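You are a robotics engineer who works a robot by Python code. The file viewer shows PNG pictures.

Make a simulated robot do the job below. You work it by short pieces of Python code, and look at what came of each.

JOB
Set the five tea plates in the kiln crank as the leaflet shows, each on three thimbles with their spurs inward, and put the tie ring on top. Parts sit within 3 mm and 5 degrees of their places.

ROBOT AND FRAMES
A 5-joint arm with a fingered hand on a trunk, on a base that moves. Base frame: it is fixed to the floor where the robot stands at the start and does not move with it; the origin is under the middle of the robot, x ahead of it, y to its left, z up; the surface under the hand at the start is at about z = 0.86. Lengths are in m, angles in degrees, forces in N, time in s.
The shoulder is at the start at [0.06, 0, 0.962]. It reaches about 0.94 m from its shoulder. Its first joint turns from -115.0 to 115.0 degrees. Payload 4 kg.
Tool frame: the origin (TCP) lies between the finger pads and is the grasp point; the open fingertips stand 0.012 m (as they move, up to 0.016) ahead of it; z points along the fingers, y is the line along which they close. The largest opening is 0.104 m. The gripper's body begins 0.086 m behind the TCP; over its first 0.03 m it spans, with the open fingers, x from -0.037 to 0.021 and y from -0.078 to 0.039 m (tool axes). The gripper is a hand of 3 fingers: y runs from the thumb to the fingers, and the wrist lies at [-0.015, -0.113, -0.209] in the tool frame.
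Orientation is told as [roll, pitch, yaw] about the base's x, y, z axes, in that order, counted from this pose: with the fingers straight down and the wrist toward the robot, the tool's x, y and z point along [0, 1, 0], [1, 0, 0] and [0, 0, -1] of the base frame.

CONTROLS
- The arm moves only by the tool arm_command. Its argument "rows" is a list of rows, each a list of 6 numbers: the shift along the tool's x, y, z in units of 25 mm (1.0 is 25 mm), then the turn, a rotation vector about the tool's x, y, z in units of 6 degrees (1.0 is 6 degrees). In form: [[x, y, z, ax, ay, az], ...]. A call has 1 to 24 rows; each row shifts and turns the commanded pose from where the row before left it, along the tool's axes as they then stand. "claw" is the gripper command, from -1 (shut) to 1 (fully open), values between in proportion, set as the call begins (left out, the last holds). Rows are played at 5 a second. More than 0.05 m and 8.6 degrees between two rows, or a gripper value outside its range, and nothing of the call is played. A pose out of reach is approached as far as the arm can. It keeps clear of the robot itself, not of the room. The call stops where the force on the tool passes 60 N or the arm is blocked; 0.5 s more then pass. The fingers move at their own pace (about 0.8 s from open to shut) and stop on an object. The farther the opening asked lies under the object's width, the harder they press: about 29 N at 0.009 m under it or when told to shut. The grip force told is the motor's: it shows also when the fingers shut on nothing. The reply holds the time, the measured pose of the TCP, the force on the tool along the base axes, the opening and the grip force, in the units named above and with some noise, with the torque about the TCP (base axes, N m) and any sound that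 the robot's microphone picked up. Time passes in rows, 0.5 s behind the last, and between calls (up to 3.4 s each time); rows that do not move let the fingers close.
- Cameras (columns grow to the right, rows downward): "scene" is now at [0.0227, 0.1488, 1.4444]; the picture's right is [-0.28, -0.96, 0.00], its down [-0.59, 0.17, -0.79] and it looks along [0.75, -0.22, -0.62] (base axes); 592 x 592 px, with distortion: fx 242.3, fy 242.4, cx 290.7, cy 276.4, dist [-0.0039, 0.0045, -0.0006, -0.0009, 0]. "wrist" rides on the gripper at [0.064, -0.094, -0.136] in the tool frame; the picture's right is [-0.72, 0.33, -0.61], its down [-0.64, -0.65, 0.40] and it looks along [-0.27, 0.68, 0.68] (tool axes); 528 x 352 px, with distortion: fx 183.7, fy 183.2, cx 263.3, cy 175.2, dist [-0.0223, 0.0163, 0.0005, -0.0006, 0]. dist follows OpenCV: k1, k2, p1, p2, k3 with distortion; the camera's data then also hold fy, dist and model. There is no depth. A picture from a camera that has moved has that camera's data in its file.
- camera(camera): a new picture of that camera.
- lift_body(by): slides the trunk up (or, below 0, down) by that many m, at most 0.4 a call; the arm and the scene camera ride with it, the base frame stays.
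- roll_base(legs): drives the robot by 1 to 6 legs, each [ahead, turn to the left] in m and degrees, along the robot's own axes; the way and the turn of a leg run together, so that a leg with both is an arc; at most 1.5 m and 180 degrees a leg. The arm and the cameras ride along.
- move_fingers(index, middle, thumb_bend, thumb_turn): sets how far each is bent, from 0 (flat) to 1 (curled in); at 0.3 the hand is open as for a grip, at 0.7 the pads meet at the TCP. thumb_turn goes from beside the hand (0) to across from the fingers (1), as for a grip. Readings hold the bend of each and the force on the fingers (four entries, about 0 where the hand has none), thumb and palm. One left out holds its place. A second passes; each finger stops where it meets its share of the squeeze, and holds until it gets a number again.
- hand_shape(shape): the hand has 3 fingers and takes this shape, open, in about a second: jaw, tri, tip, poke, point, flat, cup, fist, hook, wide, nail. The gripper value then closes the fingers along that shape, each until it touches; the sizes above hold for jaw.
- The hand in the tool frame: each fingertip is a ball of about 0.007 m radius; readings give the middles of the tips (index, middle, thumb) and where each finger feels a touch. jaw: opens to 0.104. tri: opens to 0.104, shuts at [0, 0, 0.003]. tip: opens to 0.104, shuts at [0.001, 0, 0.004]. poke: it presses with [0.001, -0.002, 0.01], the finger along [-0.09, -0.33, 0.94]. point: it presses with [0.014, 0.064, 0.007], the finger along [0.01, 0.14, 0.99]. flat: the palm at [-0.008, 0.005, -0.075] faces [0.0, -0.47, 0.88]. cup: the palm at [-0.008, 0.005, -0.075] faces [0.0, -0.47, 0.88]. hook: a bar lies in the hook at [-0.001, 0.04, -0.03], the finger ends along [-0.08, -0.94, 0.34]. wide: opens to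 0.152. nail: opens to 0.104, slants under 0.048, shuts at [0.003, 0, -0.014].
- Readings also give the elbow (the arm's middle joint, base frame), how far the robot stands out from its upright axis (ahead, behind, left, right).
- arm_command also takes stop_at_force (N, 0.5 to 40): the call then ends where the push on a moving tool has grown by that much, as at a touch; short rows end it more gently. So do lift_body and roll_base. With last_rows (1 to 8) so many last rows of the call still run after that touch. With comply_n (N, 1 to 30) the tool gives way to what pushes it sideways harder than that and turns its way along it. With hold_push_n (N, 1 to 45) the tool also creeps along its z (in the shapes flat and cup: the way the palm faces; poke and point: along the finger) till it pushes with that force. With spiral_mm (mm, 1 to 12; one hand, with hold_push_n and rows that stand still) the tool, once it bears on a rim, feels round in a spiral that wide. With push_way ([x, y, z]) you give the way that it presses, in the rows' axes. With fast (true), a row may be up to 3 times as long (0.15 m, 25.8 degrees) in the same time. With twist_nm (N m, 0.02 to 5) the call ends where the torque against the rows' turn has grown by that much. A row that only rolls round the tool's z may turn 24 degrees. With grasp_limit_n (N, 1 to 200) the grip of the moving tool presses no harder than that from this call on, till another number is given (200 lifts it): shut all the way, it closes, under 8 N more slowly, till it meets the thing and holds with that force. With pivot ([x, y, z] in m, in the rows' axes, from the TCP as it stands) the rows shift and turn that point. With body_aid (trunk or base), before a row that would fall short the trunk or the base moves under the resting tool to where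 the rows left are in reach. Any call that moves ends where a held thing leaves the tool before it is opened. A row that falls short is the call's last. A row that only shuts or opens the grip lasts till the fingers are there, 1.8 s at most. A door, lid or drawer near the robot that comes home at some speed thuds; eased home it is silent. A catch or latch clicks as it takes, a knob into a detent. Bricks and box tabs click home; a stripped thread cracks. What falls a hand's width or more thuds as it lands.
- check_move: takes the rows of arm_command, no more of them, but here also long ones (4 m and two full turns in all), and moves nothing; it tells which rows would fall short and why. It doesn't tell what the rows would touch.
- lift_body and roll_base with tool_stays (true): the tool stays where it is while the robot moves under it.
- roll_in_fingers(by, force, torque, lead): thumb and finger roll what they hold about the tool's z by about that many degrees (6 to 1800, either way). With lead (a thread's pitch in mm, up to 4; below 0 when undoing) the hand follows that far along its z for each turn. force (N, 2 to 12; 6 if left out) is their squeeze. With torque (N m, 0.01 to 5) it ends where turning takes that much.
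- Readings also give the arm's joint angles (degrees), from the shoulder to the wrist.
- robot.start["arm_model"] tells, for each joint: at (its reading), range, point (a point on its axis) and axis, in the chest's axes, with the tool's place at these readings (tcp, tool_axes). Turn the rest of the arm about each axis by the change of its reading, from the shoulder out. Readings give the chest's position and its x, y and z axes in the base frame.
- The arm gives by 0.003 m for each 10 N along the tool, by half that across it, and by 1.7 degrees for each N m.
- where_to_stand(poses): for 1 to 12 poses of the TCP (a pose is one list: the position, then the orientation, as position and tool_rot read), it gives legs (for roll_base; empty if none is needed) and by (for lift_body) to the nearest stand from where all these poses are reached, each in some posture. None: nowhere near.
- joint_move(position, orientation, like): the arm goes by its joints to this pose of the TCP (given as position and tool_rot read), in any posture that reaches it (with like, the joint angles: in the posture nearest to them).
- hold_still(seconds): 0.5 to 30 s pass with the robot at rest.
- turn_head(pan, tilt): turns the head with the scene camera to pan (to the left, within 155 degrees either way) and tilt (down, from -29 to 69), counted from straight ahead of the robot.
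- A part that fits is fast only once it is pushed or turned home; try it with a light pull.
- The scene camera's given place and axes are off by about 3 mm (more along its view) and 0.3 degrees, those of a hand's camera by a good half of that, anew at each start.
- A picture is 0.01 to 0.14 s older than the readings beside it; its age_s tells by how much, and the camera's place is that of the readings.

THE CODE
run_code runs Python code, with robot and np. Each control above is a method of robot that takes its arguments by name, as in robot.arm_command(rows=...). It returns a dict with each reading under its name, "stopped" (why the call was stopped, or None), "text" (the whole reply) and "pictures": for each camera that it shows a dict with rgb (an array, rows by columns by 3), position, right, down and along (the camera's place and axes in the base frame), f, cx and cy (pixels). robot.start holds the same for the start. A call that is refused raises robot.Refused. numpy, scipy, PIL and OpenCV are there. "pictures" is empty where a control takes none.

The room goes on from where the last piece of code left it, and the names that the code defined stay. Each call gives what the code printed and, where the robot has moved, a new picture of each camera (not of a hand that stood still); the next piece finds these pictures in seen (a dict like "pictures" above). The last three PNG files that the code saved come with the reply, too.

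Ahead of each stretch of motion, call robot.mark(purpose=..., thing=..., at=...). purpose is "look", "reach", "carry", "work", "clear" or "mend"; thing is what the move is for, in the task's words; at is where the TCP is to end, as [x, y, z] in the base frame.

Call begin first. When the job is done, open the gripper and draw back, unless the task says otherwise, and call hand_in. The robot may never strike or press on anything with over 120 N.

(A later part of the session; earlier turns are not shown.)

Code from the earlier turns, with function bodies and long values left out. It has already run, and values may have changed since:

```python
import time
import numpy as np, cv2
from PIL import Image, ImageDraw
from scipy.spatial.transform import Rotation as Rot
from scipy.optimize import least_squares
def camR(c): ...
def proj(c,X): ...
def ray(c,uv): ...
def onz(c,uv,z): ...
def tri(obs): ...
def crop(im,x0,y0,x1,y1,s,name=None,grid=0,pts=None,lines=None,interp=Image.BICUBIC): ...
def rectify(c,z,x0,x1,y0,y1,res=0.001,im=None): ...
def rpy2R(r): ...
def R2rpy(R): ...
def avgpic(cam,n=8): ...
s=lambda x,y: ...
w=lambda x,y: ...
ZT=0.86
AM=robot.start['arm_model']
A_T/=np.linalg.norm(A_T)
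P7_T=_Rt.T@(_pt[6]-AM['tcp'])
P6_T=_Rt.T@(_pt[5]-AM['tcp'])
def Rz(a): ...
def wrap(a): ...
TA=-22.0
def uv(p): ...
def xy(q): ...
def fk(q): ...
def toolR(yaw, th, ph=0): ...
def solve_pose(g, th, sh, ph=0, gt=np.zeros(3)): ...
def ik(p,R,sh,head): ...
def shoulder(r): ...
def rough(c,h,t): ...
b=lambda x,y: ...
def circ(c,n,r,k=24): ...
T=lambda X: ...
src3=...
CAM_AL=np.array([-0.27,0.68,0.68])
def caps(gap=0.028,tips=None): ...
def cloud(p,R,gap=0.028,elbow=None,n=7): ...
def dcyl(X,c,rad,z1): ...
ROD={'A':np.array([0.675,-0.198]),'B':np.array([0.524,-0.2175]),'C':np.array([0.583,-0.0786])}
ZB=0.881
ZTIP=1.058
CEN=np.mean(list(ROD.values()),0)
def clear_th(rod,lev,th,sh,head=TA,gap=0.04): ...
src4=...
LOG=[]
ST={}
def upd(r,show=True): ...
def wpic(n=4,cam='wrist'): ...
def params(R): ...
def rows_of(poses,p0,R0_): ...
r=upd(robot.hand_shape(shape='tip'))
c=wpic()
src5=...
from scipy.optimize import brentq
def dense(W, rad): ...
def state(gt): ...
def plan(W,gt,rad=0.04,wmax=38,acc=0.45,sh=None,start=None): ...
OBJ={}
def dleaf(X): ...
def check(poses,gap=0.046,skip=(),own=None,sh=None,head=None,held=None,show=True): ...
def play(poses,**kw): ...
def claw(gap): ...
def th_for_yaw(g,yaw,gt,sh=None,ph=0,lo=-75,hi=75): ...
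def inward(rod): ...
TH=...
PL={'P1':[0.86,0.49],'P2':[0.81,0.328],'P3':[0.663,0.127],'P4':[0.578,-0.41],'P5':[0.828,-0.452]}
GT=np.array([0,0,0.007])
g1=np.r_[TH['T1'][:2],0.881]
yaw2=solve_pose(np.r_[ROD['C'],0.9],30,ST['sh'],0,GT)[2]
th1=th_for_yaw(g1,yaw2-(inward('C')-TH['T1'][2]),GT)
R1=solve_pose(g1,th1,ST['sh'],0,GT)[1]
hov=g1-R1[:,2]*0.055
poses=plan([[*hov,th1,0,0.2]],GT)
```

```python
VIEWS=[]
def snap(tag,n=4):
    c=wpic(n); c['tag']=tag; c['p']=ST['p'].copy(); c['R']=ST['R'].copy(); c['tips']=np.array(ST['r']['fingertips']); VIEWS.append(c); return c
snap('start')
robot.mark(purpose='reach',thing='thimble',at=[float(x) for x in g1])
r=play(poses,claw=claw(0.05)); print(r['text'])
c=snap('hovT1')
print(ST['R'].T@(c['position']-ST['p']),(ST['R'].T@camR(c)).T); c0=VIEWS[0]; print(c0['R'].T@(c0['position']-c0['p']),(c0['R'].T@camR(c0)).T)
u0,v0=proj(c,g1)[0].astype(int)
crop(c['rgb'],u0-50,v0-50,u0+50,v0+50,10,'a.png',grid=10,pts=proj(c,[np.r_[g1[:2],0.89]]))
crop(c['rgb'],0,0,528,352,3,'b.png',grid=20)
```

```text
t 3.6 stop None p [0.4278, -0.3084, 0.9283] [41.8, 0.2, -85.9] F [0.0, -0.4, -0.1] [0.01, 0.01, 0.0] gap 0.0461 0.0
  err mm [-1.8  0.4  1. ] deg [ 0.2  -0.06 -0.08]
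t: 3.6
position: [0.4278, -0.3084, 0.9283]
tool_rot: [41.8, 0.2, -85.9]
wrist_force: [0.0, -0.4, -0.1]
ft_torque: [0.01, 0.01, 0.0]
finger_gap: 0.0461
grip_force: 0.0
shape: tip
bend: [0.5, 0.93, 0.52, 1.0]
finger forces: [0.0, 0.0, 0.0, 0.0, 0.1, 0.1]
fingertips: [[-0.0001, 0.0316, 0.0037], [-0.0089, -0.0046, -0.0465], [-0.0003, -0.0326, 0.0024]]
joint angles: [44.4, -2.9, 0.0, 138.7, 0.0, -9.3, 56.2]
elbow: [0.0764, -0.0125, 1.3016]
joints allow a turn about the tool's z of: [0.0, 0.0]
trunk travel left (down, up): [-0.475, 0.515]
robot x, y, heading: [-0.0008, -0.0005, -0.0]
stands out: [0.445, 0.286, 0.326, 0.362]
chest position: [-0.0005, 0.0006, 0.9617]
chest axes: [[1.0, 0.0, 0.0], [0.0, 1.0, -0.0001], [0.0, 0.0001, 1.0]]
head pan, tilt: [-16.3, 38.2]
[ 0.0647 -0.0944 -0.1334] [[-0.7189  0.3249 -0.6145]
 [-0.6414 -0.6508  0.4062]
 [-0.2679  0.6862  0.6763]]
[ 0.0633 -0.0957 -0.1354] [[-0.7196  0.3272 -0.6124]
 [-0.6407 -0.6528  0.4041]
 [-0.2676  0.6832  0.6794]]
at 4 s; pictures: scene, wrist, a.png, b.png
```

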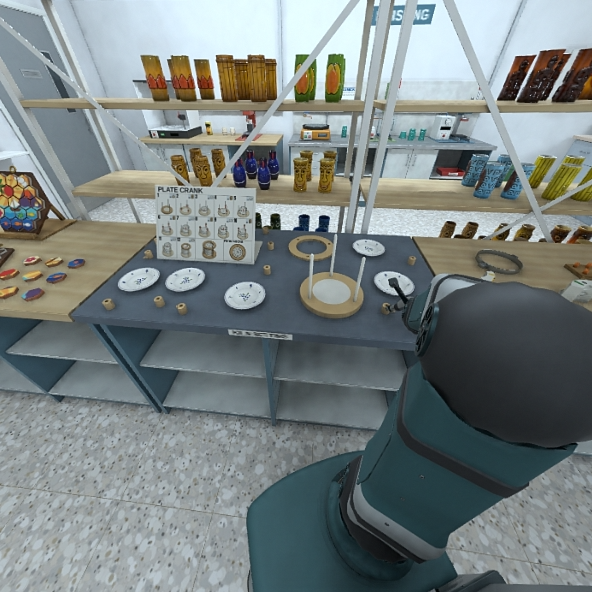

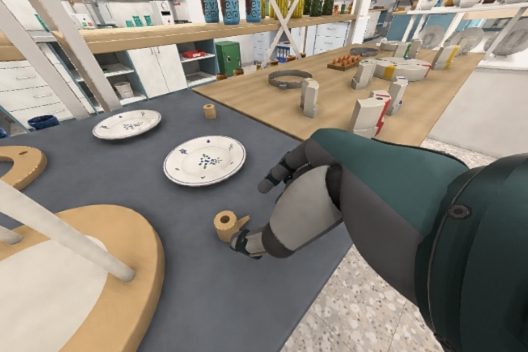

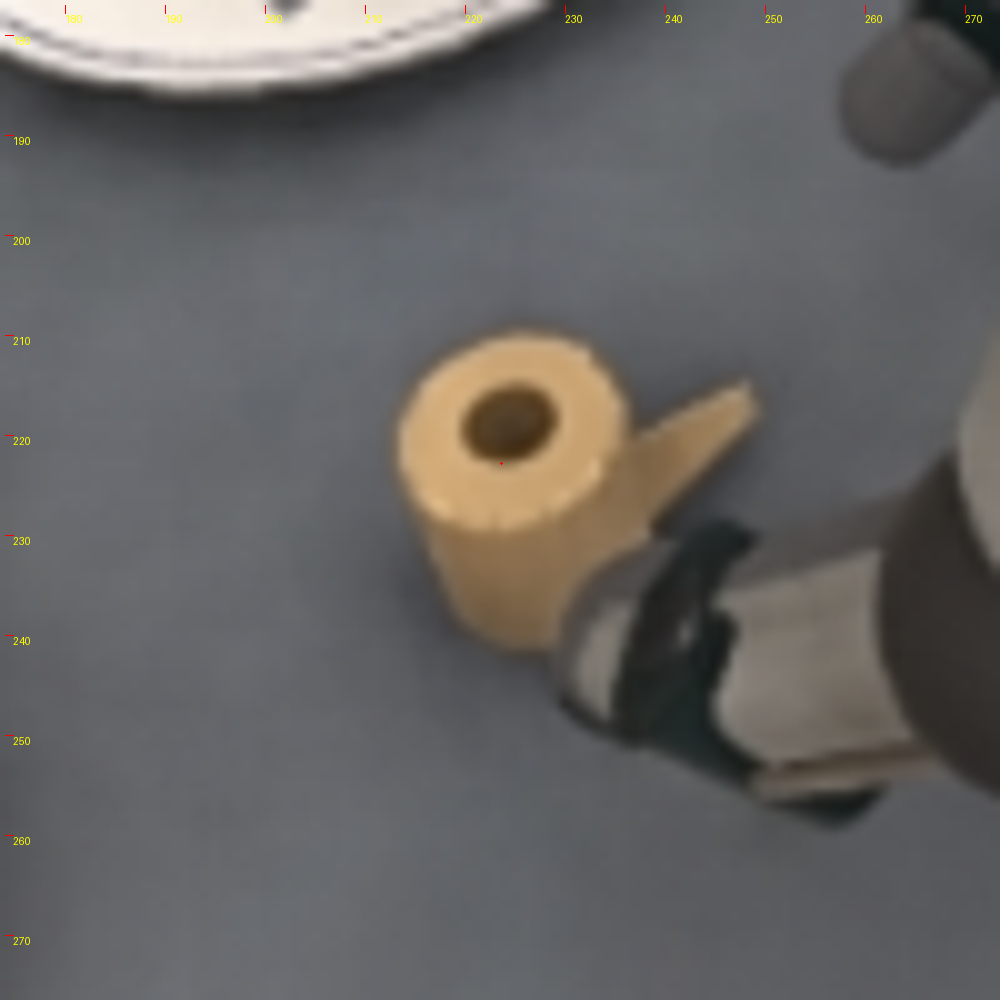

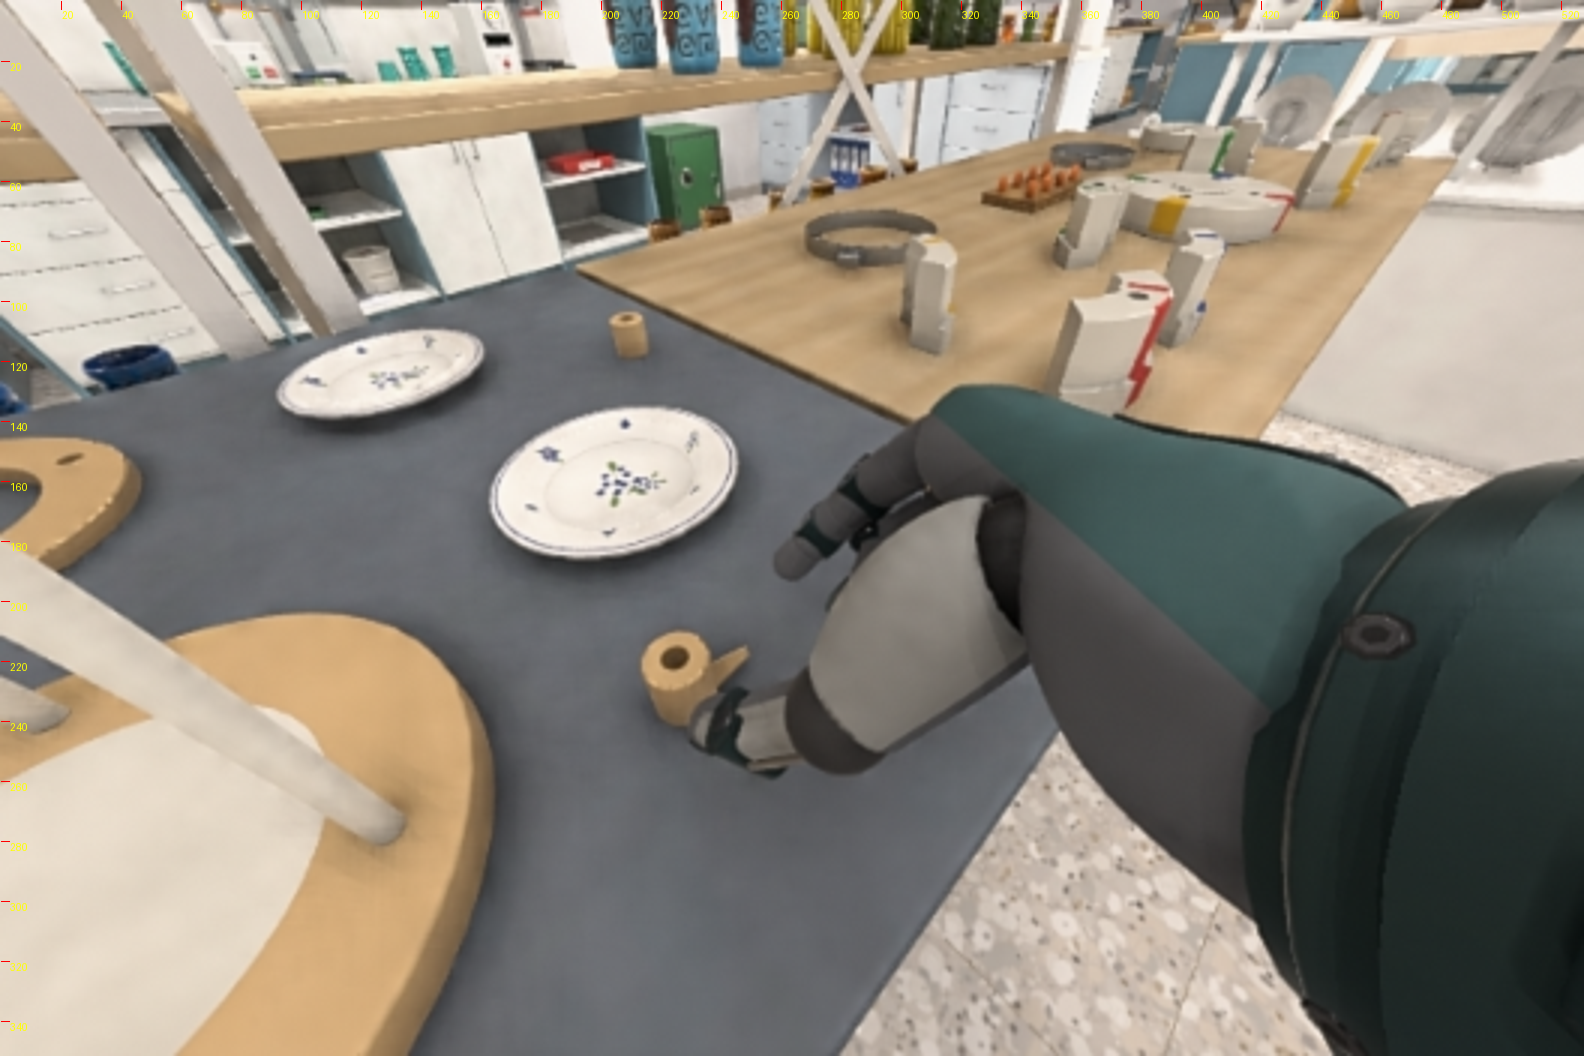

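```python
src6='''
from scipy import ndimage as ndi
CAL={'d':np.zeros(6)}   # wrist mount error: shift (camera axes), turn
def cc(c,d=None):
    if c['rgb'].shape[1]!=528:
        d=CAL.get('s',np.zeros(6)) if d is None else d
    d=CAL['d'] if d is None else d
    R=camR(c); o=dict(c); o['position']=c['position']+R@d[:3]; R=R@Rot.from_rotvec(d[3:6]).as_matrix()
    o['right'],o['down'],o['along']=R.T; return o
def hcirc(c,z,r,n=90,a0=0,a1=360):
    t=np.radians(np.linspace(a0,a1,n,endpoint=False)); P=np.c_[c[0]+r*np.cos(t),c[1]+r*np.sin(t),np.full(n,z)]
    return P,np.c_[-np.sin(t),np.cos(t),0*t]
def vsil(cam,c,r,z0,z1,n=20,lean=(0,0)):
    d=np.array(c[:2])-cam['position'][:2]; D=np.linalg.norm(d); d=d/D; s=np.array([-d[1],d[0]]); z=np.linspace(z0,z1,n); P=[]
    for k in(1,-1):
        q=np.array(c[:2])+k*s*r*np.sqrt(1-(r/D)**2)-d*r*r/D; P.append(np.c_[q[0]+lean[0]*(z-z0),q[1]+lean[1]*(z-z0),z])
    return np.vstack(P),np.tile([0,0,1.],(2*n,1))
def edges(c,P,T,w=3.0,minc=8,mask=None):
    u=proj(c,P); t=proj(c,P+T*1e-4)-u; t/=np.linalg.norm(t,axis=1)[:,None]+1e-12; n=np.c_[-t[:,1],t[:,0]]
    s=np.arange(-w-1.5,w+1.51,0.25); im=c['rgb'].astype(np.float32); prof=0
    for k in(-0.7,0,0.7):
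        q=(u+k*t)[:,None,:]+s[None,:,None]*n[:,None,:]
        prof=prof+cv2.remap(im,q[...,0].astype(np.float32),q[...,1].astype(np.float32),cv2.INTER_CUBIC,borderMode=cv2.BORDER_REPLICATE)/3
    g=np.linalg.norm(ndi.gaussian_filter1d(prof,1.5,axis=1,order=1,mode='nearest'),axis=2)*4
    gi=g*np.exp(-0.5*(s/(1.2*w))**2); gi[:,np.abs(s)>w]=0; j=gi.argmax(1); I=np.arange(len(j))
    for _ in range(4):
        j=np.clip(j,2,len(s)-3); j=j+(g[I,j+1]>g[I,j])*1-((g[I,j-1]>g[I,j])&(g[I,j+1]<=g[I,j]))*1
    j=np.clip(j,2,len(s)-3)
    a,b,d=g[I,j-2],g[I,j],g[I,j+2]; off=s[j]+0.5*0.5*(a-d)/np.minimum(a-2*b+d,-1e-6)
    H,W=im.shape[:2]; ok=(b>minc)&(np.abs(off)<w)&(u[:,0]>3)&(u[:,0]<W-4)&(u[:,1]>3)&(u[:,1]<H-4)&(((P-c['position'])@c['along'])>0.02)
    if mask is not None: ok&=~mask[np.clip(u[:,1].round().astype(int),0,H-1),np.clip(u[:,0].round().astype(int),0,W-1)]
    return u+off[:,None]*n,n,ok
def occ_cyl(cam,P,c,r,z0,z1):
    o=cam['position']; t=np.linspace(0,1,120)[None,:,None]; d=P-o
    tt=np.clip(((np.array(c[:2])-o[:2])*d[:,:2]).sum(1)/(d[:,:2]**2).sum(1),0,1); hit=np.zeros(len(P),bool)
    L=np.linalg.norm(d[:,:2],axis=1)
    for k in np.linspace(-1,1,9):
        X=o+d*np.clip(tt+k*r/L,0,1)[:,None]; hit|=(np.hypot(X[:,0]-c[0],X[:,1]-c[1])<r)&(X[:,2]>z0)&(X[:,2]<z1)
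    return hit
def handmask(c,dil=3):
    # the hand's own pixels in the wrist picture
    m=np.zeros((352,528),np.uint8)
    cv2.fillPoly(m,[np.array([(305,136),(320,126),(375,136),(440,148),(470,162),(528,150),(528,352),(436,352),(412,300),(372,272),(345,228),(292,254),(270,250),(262,230),(272,200),(292,175)],np.int32)],1)
    tips=c['tips']; p,R=tool_from_cam(c); k=cc(c)
    for tip,base,mid,rad in((tips[0],np.array([0.013,0.04,-0.07]),np.array([0.004,0.012,0]),0.0105),(tips[1],np.array([-0.012,0.04,-0.07]),np.array([0,0.012,0]),0.0105),(tips[2],np.array([0.003,-0.035,-0.075]),np.array([0.0,-0.010,0]),0.0125)):
        for t in np.linspace(0,1,25):
            X=p+R@(tip+(base-tip)*t+mid*4*t*(1-t)); u=proj(k,X)[0]; z=(X-k['position'])@k['along']
            cv2.circle(m,(int(round(u[0])),int(round(u[1]))),int(round(184*(0.0075+(rad-0.0075)*min(1,t*4))/z)),1,-1)
    return cv2.dilate(m,np.ones((2*dil+1,2*dil+1),np.uint8))>0
def upd_ct():
    Rs=[v['R'].T@camR(v) for v in VIEWS]; Rm=Rot.from_matrix(np.array(Rs)).mean().as_matrix()
    ps=[(camR(v)@Rm.T).T@(v['position']-v['p']) for v in VIEWS]
    CAL['Rct']=Rm; CAL['pct']=np.clip(np.mean(ps,0),np.array([0.0635,-0.0945,-0.1365]),np.array([0.0645,-0.0935,-0.1355])); return np.mean(ps,0),np.std(ps,0)
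def tool_from_cam(c):
    R=camR(c)@CAL['Rct'].T; return c['position']-R@CAL['pct'],R
'''
open('lib6.py','w').write(src6); exec(src6)
print(upd_ct())
print(r['pictures']['wrist']['position'],VIEWS[-1]['position'],wpic(1)['position'])
# crank model: cx,cy,ang,Rrod,rrod,zb,rdisc,rbase,zt
def crank_curves(x,cam,lev=0):
    cx,cy,ang,Rr_,rr,zb,rd,rb=x[:8]; rods=[np.array([cx+Rr_*np.cos(np.radians(ang+k)),cy+Rr_*np.sin(np.radians(ang+k))]) for k in(0,-120,120)]
    L=[hcirc((cx,cy),zb+0.0002,rd,120),hcirc((cx,cy),zb,rb,120)]
    for q in rods: L.append(vsil(cam,q,rr,zb+0.012+0.03*lev,1.04,25))
    return L,rods
def fit_crank(views,x0,d0,iters=(5,3,2,1.5),freecal=True,show=True):
    x=np.array(x0,float); d=np.array(d0,float)
    for w in iters:
        M=[]
        for v in views:
            k=cc(v,d); L,rods=crank_curves(x,k,v.get('lev',0)); hm=handmask(v); m=[]
            for i,(P,T) in enumerate(L):
                e,n,ok=edges(k,P,T,w,8,hm)
                for j,q in enumerate(rods):
                    if i!=j+2: ok&=~occ_cyl(k,P,q,0.008,x[5]-0.005,1.065)
                if i==1: ok&=((P[:,:2]-x[:2])*(P[:,:2]-k['position'][:2])).sum(1)>0.15*0.11*np.linalg.norm(P[:,:2]-k['position'][:2],axis=1)
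                if i<2 and v.get('nodisc'): ok&=False
                m.append((e,n,ok))
            M.append(m)
        def res(z):
            xx=z[:8]; dd=z[8:] if freecal else d; out=[]
            for v,m in zip(views,M):
                k=cc(v,dd); L,_=crank_curves(xx,k,v.get('lev',0))
                for (P,T),(e,n,ok) in zip(L,m): out.append(((proj(k,P)-e)*n).sum(1)[ok])
            if freecal: out.append(dd/np.array([.002]*3+[.003]*3)*0.3)
            return np.concatenate(out)
        s=least_squares(res,np.r_[x,d] if freecal else x,loss='cauchy',f_scale=0.3,x_scale=np.r_[[.001,.001,.5]+[.001]*5,[.001]*3+[.003]*3][:14 if freecal else 8])
        x=s.x[:8]; d=s.x[8:] if freecal else d
    if show: print('n',len(s.fun),'med',np.median(np.abs(s.fun)),'x',x,'cal',d*1000)
    return x,d,M
x0=[CEN[0],CEN[1],-22.3,0.0873,0.005,0.881,0.066,0.11]
XC,d,M=fit_crank(VIEWS,x0,np.zeros(6))
for i,v in enumerate(VIEWS):
    hm=handmask(v); im=v['rgb'].copy(); im[hm]=im[hm]*0.7+[60,0,0]
    crop(im,0,0,528,352,3,'ab'[i]+'.png',pts=np.vstack([e[ok] for e,n,ok in M[i]]))
```

```text
(array([ 0.064 , -0.0951, -0.1344]), array([0.0007, 0.0009, 0.0008]))
Traceback (most recent call last):
  File "code11", line 60, in <module>
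    print(r['pictures']['wrist']['position'],VIEWS[-1]['position'],wpic(1)['position'])
          ~~~~~~~~~~~~~^^^^^^^^^
KeyError: 'wrist'
at 4 s; pictures: none, as the robot has not moved
```

```python
print(seen['wrist']['position'],VIEWS[-1]['position'],wpic(1)['position'])
src7='''
def crank_rods(x): return [np.array([x[0]+x[3]*np.cos(np.radians(x[2]+k)),x[1]+x[3]*np.sin(np.radians(x[2]+k))]) for k in(0,-120,120)]
def crank_curves(x,cam,lev=0):
    cx,cy,ang,Rr_,rr,zb,rd,rb=x[:8]; rods=crank_rods(x)
    L=[hcirc((cx,cy),zb+0.0002,rd,120),hcirc((cx,cy),zb,rb,120)]
    for q in rods: L.append(vsil(cam,q,rr,zb+0.012+0.03*lev,1.04,25))
    return L,rods
def crank_meas(v,x,d,w):
    k=cc(v,d); L,rods=crank_curves(x,k,v.get('lev',0)); hm=handmask(v); m=[]
    for i,(P,T) in enumerate(L):
        e,n,ok=edges(k,P,T,w,8,hm)
        for j,q in enumerate(rods):
            if i!=j+2: ok&=~occ_cyl(k,P,q,0.008,x[5]-0.005,1.065)
            if i<2 and v.get('lev',0): ok&=~occ_cyl(k,P,q,0.018,x[5]-0.005,x[5]+0.03*v['lev']+0.004)
        if i==1: ok&=((P[:,:2]-x[:2])*(P[:,:2]-k['position'][:2])).sum(1)>0.15*0.11*np.linalg.norm(P[:,:2]-k['position'][:2],axis=1)
        if i<2 and v.get('nodisc'): ok&=False
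        m.append((e,n,ok))
    return m
def fit_crank(views,x0,d0,iters=(5,3,2,1.5),freecal=True,show=True):
    x=np.array(x0,float); d=np.array(d0,float)
    for w in iters:
        M=[crank_meas(v,x,d,w) for v in views]
        def res(z):
            xx=z[:8]; dd=z[8:] if freecal else d; out=[]
            for v,m in zip(views,M):
                k=cc(v,dd); L,_=crank_curves(xx,k,v.get('lev',0))
                for (P,T),(e,n,ok) in zip(L,m): out.append(((proj(k,P)-e)*n).sum(1)[ok])
            if freecal: out.append(dd/np.array([.002]*3+[.003]*3)*0.3)
            return np.concatenate(out)
        s=least_squares(res,np.r_[x,d] if freecal else x,loss='cauchy',f_scale=0.3,x_scale=np.r_[[.001,.001,.5]+[.001]*5,[.001]*3+[.003]*3][:14 if freecal else 8])
        x=s.x[:8]; d=s.x[8:] if freecal else d
    if show: print('n',len(s.fun),'med',np.median(np.abs(s.fun)),'x',x,'cal',d*1000)
    return x,d,M
'''
open('lib7.py','w').write(src7); exec(src7)
x0=[CEN[0],CEN[1],-22.3,0.0873,0.005,0.881,0.066,0.11]
XC,d,M=fit_crank(VIEWS,x0,np.zeros(6))
for i,v in enumerate(VIEWS):
    hm=handmask(v); im=v['rgb'].copy(); im[hm]=im[hm]*0.7+[60,0,0]
    crop(im,0,0,528,352,3,'ab'[i]+'.png',pts=np.vstack([e[ok] for e,n,ok in M[i]]))
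```

```text
[ 0.3805 -0.2176  1.0712] [ 0.3805 -0.2176  1.0712] [ 0.3805 -0.2176  1.0712]
<string>:31: RuntimeWarning: invalid value encountered in cast
n 381 med 0.05572264899558371 x [  0.5967  -0.1694 -22.3695   0.0892   0.0052   0.8771   0.068    0.1125] cal [ 4.9816  0.2173  0.0214 -1.1891  0.6802 -2.2704]
at 4 s; pictures: a.png, b.png
```

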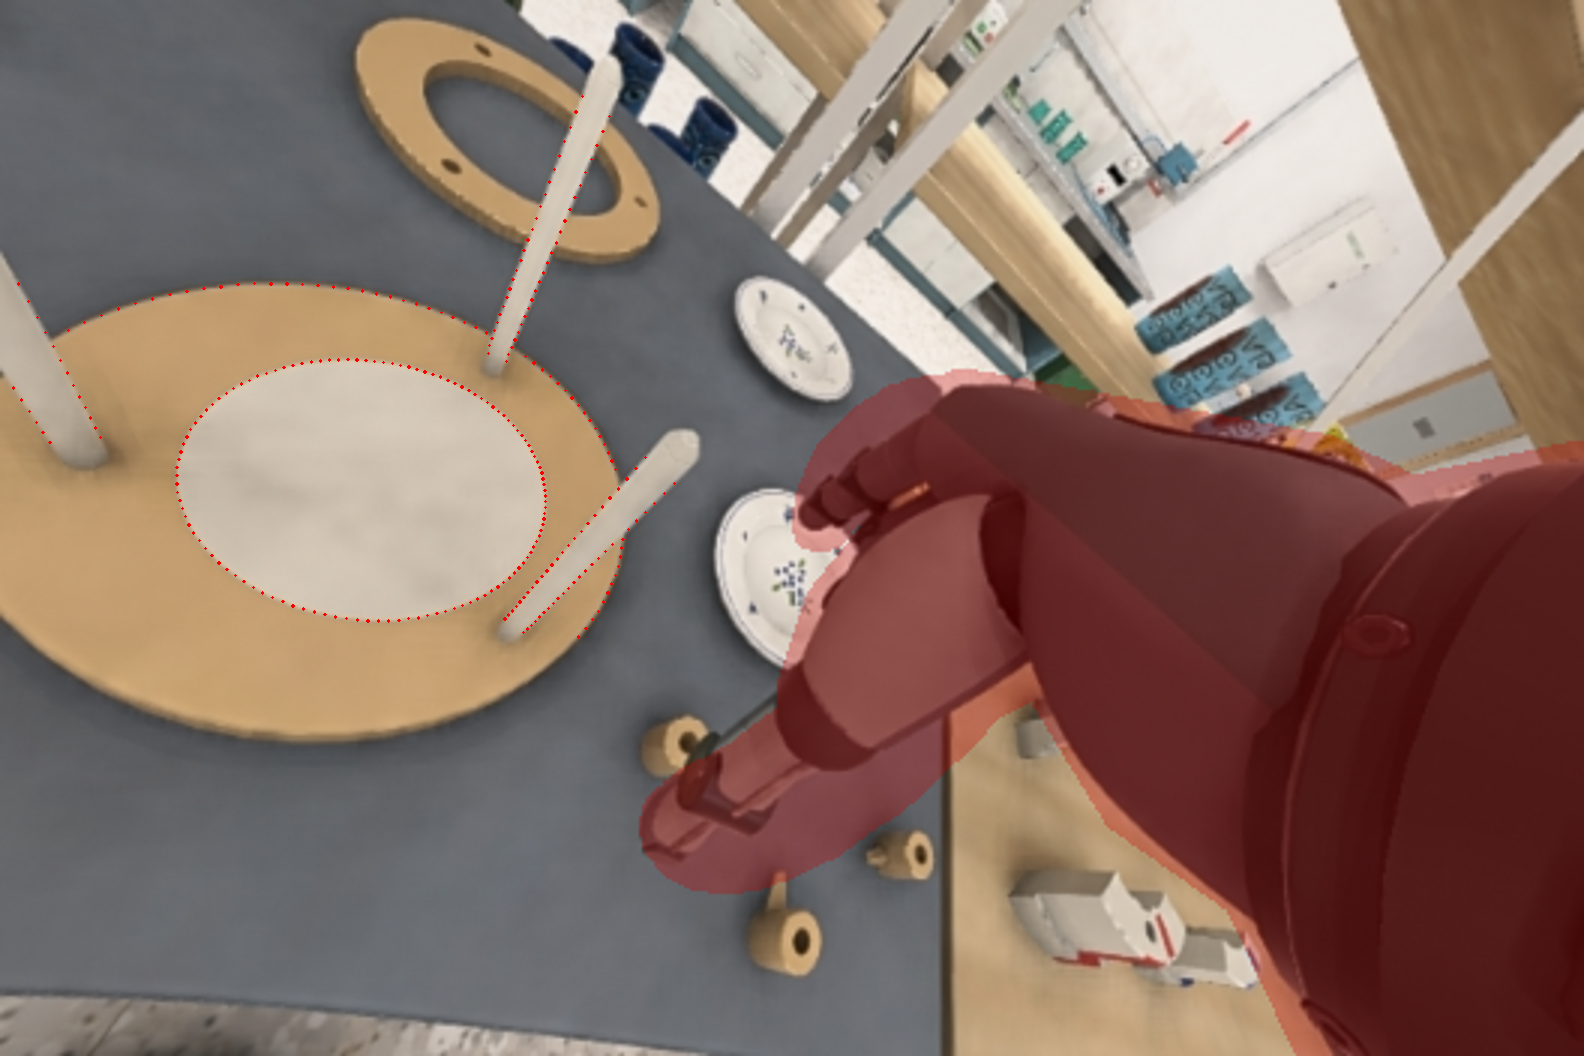

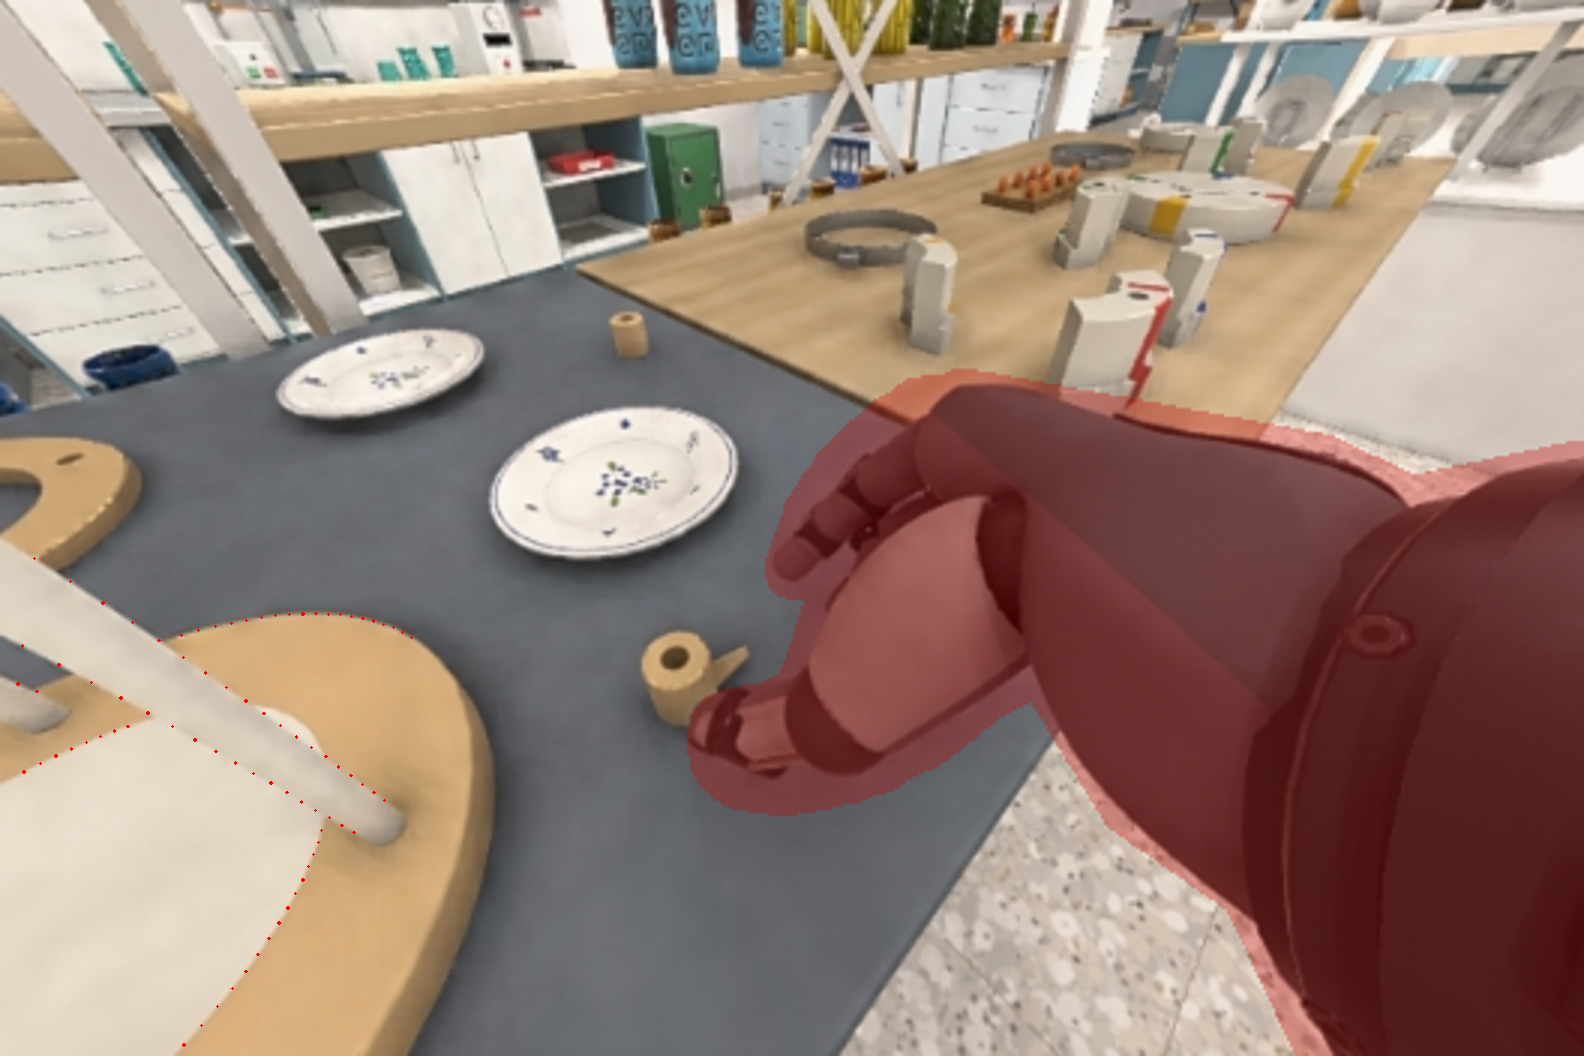

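```python
def tipcircles(v,d):
    k=cc(v,d); p,R=tool_from_cam(v); out=[]
    for t in v['tips']:
        X=p+R@t; out.append(proj(k,circ(X,X-k['position'],0.007,36)))
    return out
ims=[]
for dd in(np.zeros(6),d):
    row=[]
    for v,box in((VIEWS[0],(205,150,295,295)),(VIEWS[1],(205,150,295,295))):
        row.append(np.array(crop(v['rgb']*1.5,*box,5,grid=10,lines=tipcircles(v,dd))))
    ims+=row
Image.fromarray(np.hstack(ims)).save('a.png')
for v in VIEWS:
    p,R=tool_from_cam(v); print(p,v['p'],R2rpy(R),R2rpy(v['R']))
for l in (LOG[0],LOG[-1]):
    pf,Rf,_=fk(l['joint angles']); print(pf+l['chest position'],R2rpy(Rf))
print(poses[-1][0],R2rpy(poses[-1][1]))
```

```text
[ 0.4876 -0.2646  1.0194] [ 0.4892 -0.2649  1.0197] [  0.4262   0.021  -34.1119] [  0.4  -0.1 -34.1]
[ 0.4296 -0.3086  0.9274] [ 0.4278 -0.3084  0.9283] [ 41.7736   0.1014 -85.971 ] [ 41.8   0.2 -85.9]
[ 0.4883 -0.2647  1.0185] [  0.424    0.1058 -34.0599]
[ 0.4282 -0.3077  0.9287] [ 41.912    0.0542 -85.9789]
[ 0.4296 -0.3088  0.9273] [ 41.7276   0.     -85.8219]
at 4 s; pictures: a.png
```

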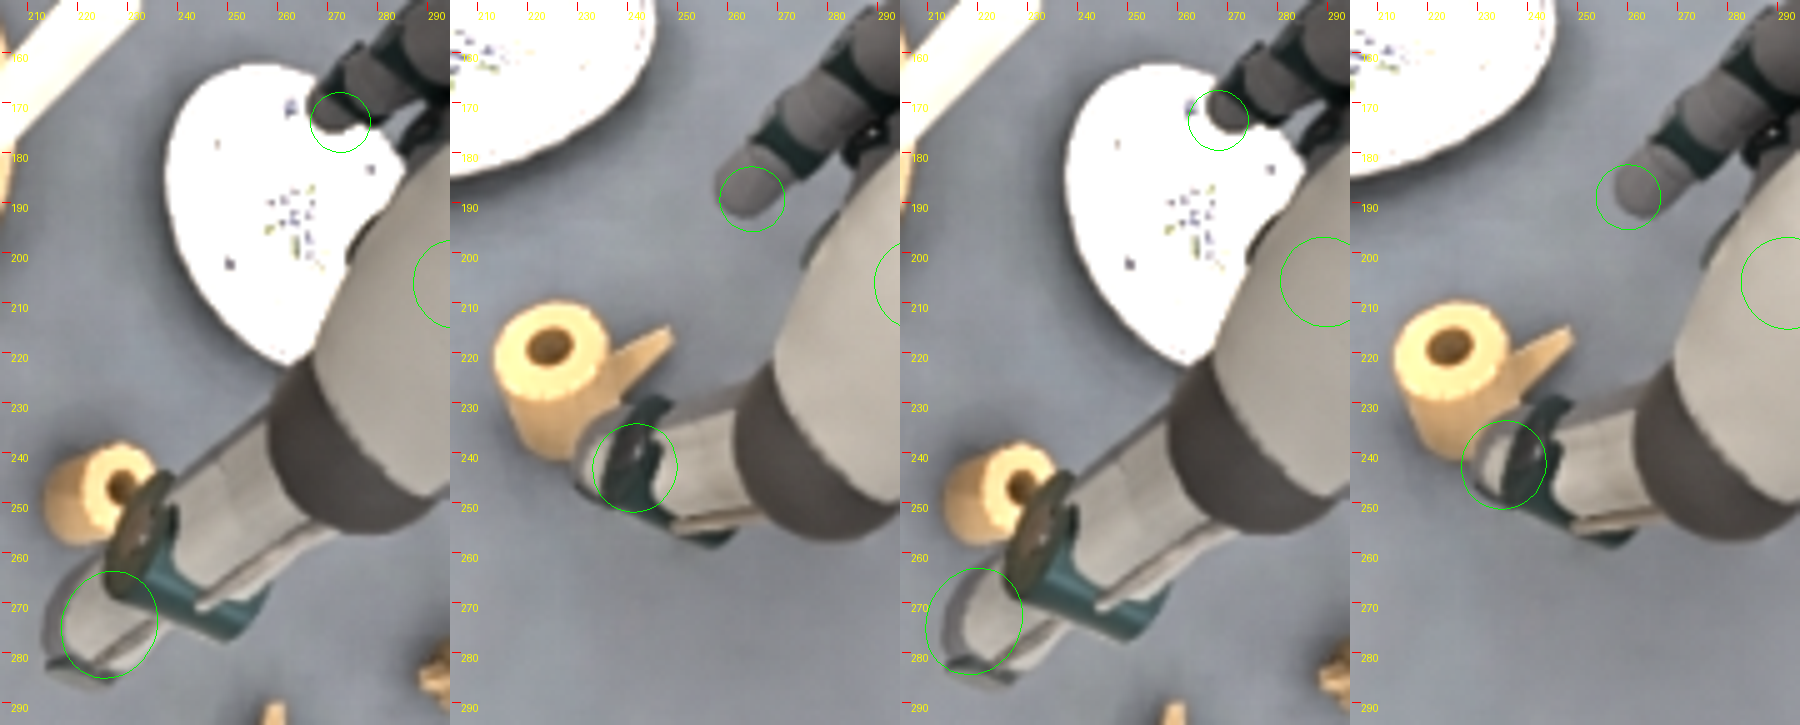

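```python
src8='''
DIM=dict(R=0.014,H=0.030,rh=0.006,L=0.032,z0=0.009,z1=0.012,r0=0.006,r1=0.002)
def th_render(k,pose,D,uvs,ss,rod=None,dirs=None):
    # pose: x,y,zbottom,yaw,(tilt x,y in deg)
    Rm=Rz(pose[3])
    if len(pose)>4: Rm=Rot.from_rotvec([pose[4],pose[5],0],degrees=True).as_matrix()@Rm
    o=Rm.T@(k['position']-np.array(pose[:3])); d=dirs@Rm; n=len(d)
    T=np.full(n,np.inf); lab=np.zeros(n,int); N=np.zeros((n,3)); Hh=np.zeros(n)
    a=d[:,0]**2+d[:,1]**2; b=o[0]*d[:,0]+o[1]*d[:,1]; c=o[0]**2+o[1]**2-D['R']**2; disc=b*b-a*c
    t=(-b-np.sqrt(np.maximum(disc,0)))/a; z=o[2]+t*d[:,2]; m=(disc>0)&(z>0)&(z<D['H'])
    T[m]=t[m]; lab[m]=1; X=o+t[:,None]*d; N[m,:2]=X[m,:2]/D['R']; Hh[m]=z[m]/D['H']
    t=(D['H']-o[2])/d[:,2]; X=o+t[:,None]*d; rr=np.hypot(X[:,0],X[:,1]); m=(rr<D['R'])&(t>0)&(o[2]>D['H'])
    T[m]=t[m]; lab[m]=2; lab[m&(rr<D['rh'])]=3
    A=np.array([0.010,0,D['z0']]); B=np.array([D['L'],0,D['z1']]); L=np.linalg.norm(B-A); w=(B-A)/L; kk=(D['r1']-D['r0'])/L
    oo=o-A; ow=oo@w; dw=d@w; op=oo-ow*w; dp=d-dw[:,None]*w; e0=D['r0']+kk*ow
    a=(dp*dp).sum(1)-(kk*dw)**2; b=dp@op-e0*kk*dw; c=op@op-e0*e0; disc=b*b-a*c
    t=(-b-np.sqrt(np.maximum(disc,0)))/a; s=ow+t*dw; m=(disc>0)&(s>0)&(s<L)&(t<T)&(t>0)
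    T[m]=t[m]; lab[m]=4; nn=op+t[:,None]*dp; N[m]=nn[m]/np.linalg.norm(nn[m],axis=1)[:,None]; Hh[m]=s[m]/L
    t=(L-ow)/np.where(np.abs(dw)<1e-9,1e-9,dw); nn=op+t[:,None]*dp; m=((nn*nn).sum(1)<D['r1']**2)&(t<T)&(dw<0)
    T[m]=t[m]; lab[m]=4; N[m]=0; Hh[m]=1
    if rod is not None:
        o2=k['position']-np.r_[rod[:2],0]; d=dirs; a=d[:,0]**2+d[:,1]**2; b=o2[0]*d[:,0]+o2[1]*d[:,1]; c=o2[0]**2+o2[1]**2-rod[2]**2; disc=b*b-a*c
        t=(-b-np.sqrt(np.maximum(disc,0)))/a; z=o2[2]+t*d[:,2]; m=(disc>0)&(z>pose[2]+D['H']-0.008)&(z<rod[3])&((t<T)|(lab==3)); lab[m]=5
        X=o2+t[:,None]*d; N[m,:2]=X[m,:2]/rod[2]
    F=[lab==1,(lab==1)*N[:,0],(lab==1)*N[:,1],(lab==1)*Hh,lab==2,lab==3,lab==4,(lab==4)*N[:,1],(lab==4)*N[:,2],(lab==4)*Hh]
    if rod is not None: F+=[lab==5,(lab==5)*N[:,0],(lab==5)*N[:,1]]
    return np.array(F,np.float32),lab>0
class Patch:
    def __init__(s,v,pose,D=None,rod=None,mask=None,pad=5,ss=None,bg=None,sig=None):
        D=D or DIM; s.v=v; s.rod=rod; k=cc(v); s.sig=sig or (0.62 if v['rgb'].shape[1]==528 else 0.62)
        t=np.linspace(0,2*np.pi,24); P=np.vstack([np.c_[pose[0]+r*np.cos(t),pose[1]+r*np.sin(t),0*t+pose[2]+z] for r,z in((D['R'],0),(D['R'],D['H']),(D['L'],D['z1']))])
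        u=proj(k,P); H,W=v['rgb'].shape[:2]
        s.x0,s.y0=np.maximum(np.floor(u.min(0)-pad),0).astype(int); s.x1,s.y1=np.minimum(np.ceil(u.max(0)+pad),[W,H]).astype(int)
        s.w,s.h=s.x1-s.x0,s.y1-s.y0; s.ss=ss or int(np.clip(260//max(s.w,s.h),3,8))
        g=lambda a,n:a+(np.arange(n*s.ss)+.5)/s.ss-.5
        U,V=np.meshgrid(g(s.x0,s.w),g(s.y0,s.h)); rs=np.random.RandomState(0)
        s.uvs=np.c_[U.ravel(),V.ravel()]+(rs.rand(U.size,2)-.5)/s.ss; s.dc=ray(k,s.uvs)@camR(k)
        s.im=v['rgb'][s.y0:s.y1,s.x0:s.x1].astype(np.float32)
        s.ok=np.ones((s.h,s.w),bool) if mask is None else ~mask[s.y0:s.y1,s.x0:s.x1]
        Y,X=np.mgrid[-1:1:s.h*1j,-1:1:s.w*1j]; s.poly=[X*0+1,X,Y]; s.wt=s.ok.astype(float); s.bg=bg; s.pad=pad; s.near=None
    def down(s,f): return cv2.GaussianBlur(f.reshape(s.h,s.ss,s.w,s.ss).mean((1,3)).astype(np.float32),(0,0),s.sig)
    def basis(s,pose,D,d=None):
        k=cc(s.v,d); dirs=s.dc@camR(k).T; F,m=th_render(k,pose,D,s.uvs,s.ss,s.rod,dirs)
        B=[s.down(f) for f in F]; al=s.down(m.astype(np.float32)); s.al=al; b=1-al
        B+=[b*p for p in s.poly]
        low=np.clip(B[0]-0.8*B[3]+B[6],0,1)
        B+=[b*cv2.GaussianBlur(low,(0,0),max(1.0,s.w/22)),b*cv2.GaussianBlur(low,(0,0),max(2.0,s.w/9))]
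        if s.bg is not None: B+=[s.down((f&~m).astype(np.float32)) for f in s.bg(k,dirs)]
        return np.array(B).reshape(len(B),-1).T
    def res(s,pose,D=None,d=None,reweight=False):
        B=s.basis(pose,D or DIM,d); I=s.im.reshape(-1,3)
        for it in range(3 if reweight else 1):
            w=s.wt.ravel()[:,None]; Bw=B*w
            G=Bw.T@Bw; reg=np.zeros_like(G); rhs=Bw.T@(I*w); lam=0.05
            reg+=1e-3*np.eye(len(G))
            # the spur has about the colour of the body
            e=np.zeros(len(G)); e[6]=1; e[0]=-0.6; e[4]=-0.4; reg+=3.0*np.outer(e,e)
            for j in(7,8,9): reg[j,j]+=0.15
            c=np.linalg.solve(G+reg,rhs); s.fit=(B@c).reshape(s.im.shape); e_=np.linalg.norm(s.fit-s.im,axis=2)
            if reweight: s.wt=s.ok/np.sqrt(1+(e_/s.cs)**2)
        return np.r_[((s.fit-s.im)*s.wt[...,None]).ravel(),np.sqrt(3.0)*(e@c),np.sqrt(0.15)*c[7:10].ravel()]
    cs=25.
    def show(s,sc=None):
        sc=sc or max(2,300//s.h); e=np.clip(128+2*(s.fit-s.im),0,255)*s.ok[...,None]
        return np.array(Image.fromarray(np.clip(np.hstack([s.im,s.fit,e]),0,255).astype(np.uint8)).resize((s.w*3*sc,s.h*sc),Image.BICUBIC))
def gn(f,x,h,pre=None,n=8,prior=None):
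    x=np.array(x,float); h=np.array(h,float); x00=x.copy()
    F=f if prior is None else (lambda z:np.r_[f(z),(z-x00)/np.array(prior)*15])
    for it in range(n):
        if pre: pre(x)
        r=F(x); J=np.array([(F(x+e*h)-F(x-e*h))/2 for e in np.eye(len(x))]).T
        st=-np.linalg.solve(J.T@J+1e-6*np.eye(len(x)),J.T@r); best=(r@r,0)
        for a in(2,1,0.4):
            q=F(x+a*st*h); best=min(best,(q@q,a))
        x=x+best[1]*st*h
        if np.abs(best[1]*st).max()<0.05: break
    r=F(x); sd=np.sqrt(np.diag(np.linalg.inv(J.T@J+1e-6*np.eye(len(x))))*(r@r)/len(r)*12)*h
    return x,sd,np.sqrt(r@r/len(r))
def stack(ims,name):
    W=max(i.shape[1] for i in ims); Image.fromarray(np.vstack([np.pad(i,((0,4),(0,W-i.shape[1]),(0,0))) for i in ims])).save(name)
'''
open('lib8.py','w').write(src8); exec(src8)
CAL['d']=np.array([0.0028,0.0005,0,-0.001,0.0007,-0.002])
t0=time.time()
def init_from_hole(v,px,z=0.89): return onz(cc(v),px,z)[0][:2]
items=[(VIEWS[1],(224,218.3),-119),(VIEWS[0],(266.2,312.8),-13),(VIEWS[0],(306,284),84)]
pats=[];X0=[]
for v,px,yw in items:
    q=init_from_hole(v,px); X0+=[q[0],q[1],yw]; pats.append(Patch(v,[q[0],q[1],0.86,yw],mask=handmask(v,2) if v is VIEWS[1] else None,pad=4))
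pats[2].ok[:,313-pats[2].x0:]=False
keys=['R','H','rh','L','z0','z1','r0','r1']
def f(x,rw=False):
    D=dict(zip(keys,x[9:])); return np.concatenate([p.res([x[3*i],x[3*i+1],0.86,x[3*i+2]],D,reweight=rw) for i,p in enumerate(pats)])
x,sd,rms=gn(f,X0+[DIM[k] for k in keys],[.0003,.0003,1.5]*3+[.0003]*8,pre=lambda x:f(x,True),n=10)
print(x,sd,rms,time.time()-t0); f(x); stack([p.show() for p in pats],'a.png')
```

```text
[   0.4686   -0.3085 -124.3822    0.3713   -0.3636  -11.6518    0.392    -0.4637   83.0525    0.0127    0.0305    0.0053    0.0288    0.0071    0.012
    0.0054    0.002 ] [0.0001 0.0001 0.3229 0.     0.0001 0.4503 0.0001 0.0001 0.487  0.     0.0001 0.     0.0001 0.0002 0.0002 0.0001 0.0001] 3.6356257922174553 22.30529022216797
at 4 s; pictures: a.png
```

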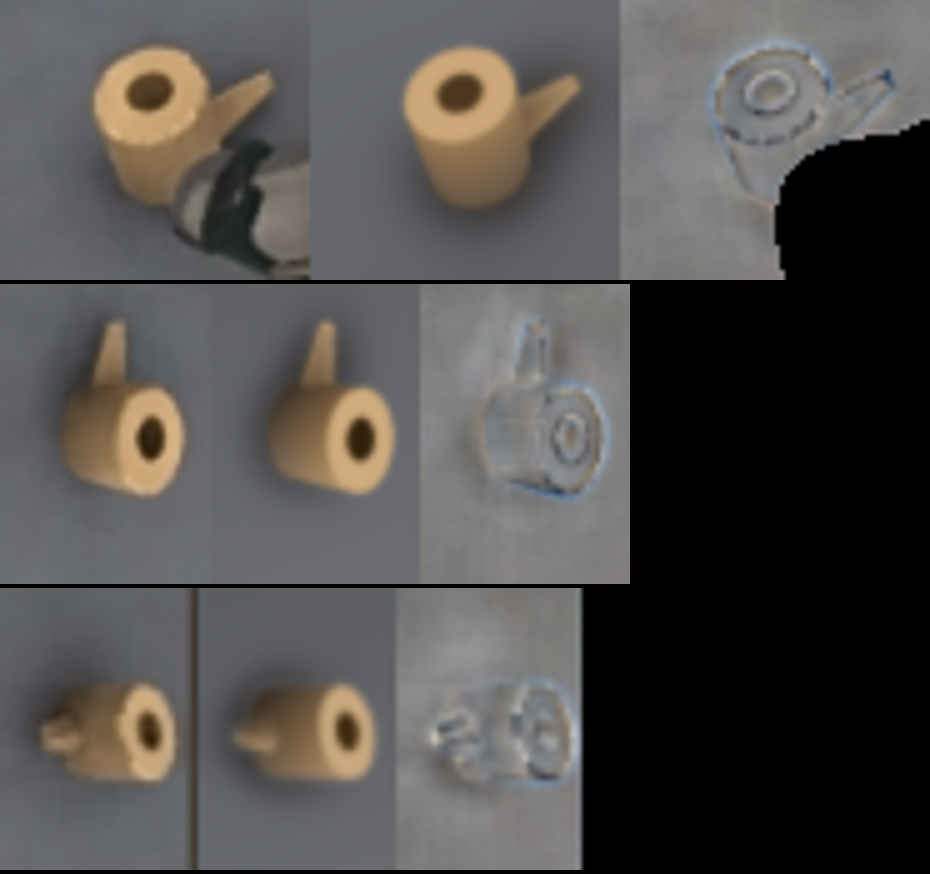

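```python
src9='''
YCC=np.array([[0.299,0.587,0.114],[-0.169,-0.331,0.5],[0.5,-0.419,-0.081]])*np.array([[1],[2.],[2.]])
PS={'w':(0.62,0.5,1.3,1.1),'s':(0.62,0.5,1.3,1.1)}
def _down(s,f): return f.reshape(s.h,s.ss,s.w,s.ss).mean((1,3)).astype(np.float32)
Patch.down=_down
def _res(s,pose,D=None,d=None,reweight=False,ps=None):
    B=s.basis(pose,D or DIM,d); nb=B.shape[1]; B=B.reshape(s.h,s.w,nb).astype(np.float32)
    sy,amt,su,sc=ps or PS['w' if s.v['rgb'].shape[1]==528 else 's']
    G=lambda X,g:ndi.gaussian_filter(X,(g,g,0),mode='nearest')
    By=G(B,sy); By=(By+amt*(By-G(By,su))).reshape(-1,nb).astype(float); Bc=G(B,sc).reshape(-1,nb).astype(float)
    I=s.im.reshape(-1,3)@YCC.T; e=np.zeros(nb); e[6]=1; e[0]=-0.6; e[4]=-0.4
    reg=1e-3*np.eye(nb)+3.0*np.outer(e,e)
    for j in(7,8,9): reg[j,j]+=0.15
    for it in range(3 if reweight else 1):
        w=s.wt.ravel()[:,None]; cs_=[];fit=[]
        for Bk,Ik in((By,I[:,:1]),(Bc,I[:,1:])):
            Bw=Bk*w; c=np.linalg.solve(Bw.T@Bw+reg,Bw.T@(Ik*w)); cs_.append(c); fit.append(Bk@c)
        fit=np.hstack(fit); c=np.hstack(cs_); E=fit-I
        if reweight: s.wt=s.ok/np.sqrt(1+(np.linalg.norm(E,axis=1).reshape(s.h,s.w)/s.cs)**2)
    s.fit=(fit@np.linalg.inv(YCC).T).reshape(s.im.shape)
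    return np.r_[(E*s.wt.ravel()[:,None]).ravel(),np.sqrt(3.0)*(e@c),np.sqrt(0.15)*c[7:10].ravel()]
Patch.res=_res; Patch.cs=15.
'''
open('lib9.py','w').write(src9); exec(src9)
D=dict(zip(keys,x[9:])); xs=x.copy()
def g(z): return np.concatenate([p.res([xs[3*i],xs[3*i+1],0.86,xs[3*i+2]],D,ps=tuple(np.abs(z))) for i,p in enumerate(pats[:2])])
z,sd,rms=gn(g,PS['w'],[.05]*4); print(z,rms); PS['w']=tuple(np.abs(z))
x,sd,rms=gn(f,x,[.0003,.0003,1.5]*3+[.0003]*8,pre=lambda x:f(x,True),n=6); print(x,rms); f(x)
DIM.update(dict(zip(keys,x[9:])))
pA=Patch(VIEWS[0],[x[0],x[1],0.86,x[2]],mask=handmask(VIEWS[0],3),pad=4)
def f2(z,rw=False): return np.r_[pA.res(z,reweight=rw),pats[0].res(z,reweight=rw)]
z,sd,rms=gn(f2,[x[0],x[1],0.86,x[2]],[.0003,.0003,.0003,1.5],pre=lambda z:f2(z,True)); print(z,sd,rms); f2(z)
stack([p.show() for p in pats+[pA]],'a.png')
XC,_,M=fit_crank(VIEWS,XC,CAL['d'],freecal=False)
```

```text
[0.623  0.4042 1.2894 1.2315] 1.991163466678104
[   0.4687   -0.3085 -124.9007    0.3712   -0.3636  -11.0645    0.392    -0.4638   83.2203    0.0127    0.0304    0.0053    0.0289    0.0071    0.0123
    0.0054    0.0021] 2.083417358256012
[   0.4687   -0.3085    0.86   -124.9007] [0.     0.0001 0.0001 0.1767] 2.194557616513984
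<string>:16: RuntimeWarning: invalid value encountered in sqrt
n 340 med 0.06282929870394069 x [  0.5983  -0.1678 -22.3544   0.09     0.0052   0.873    0.0687   0.1136] cal [ 2.8  0.5  0.  -1.   0.7 -2. ]
at 4 s; pictures: a.png
```

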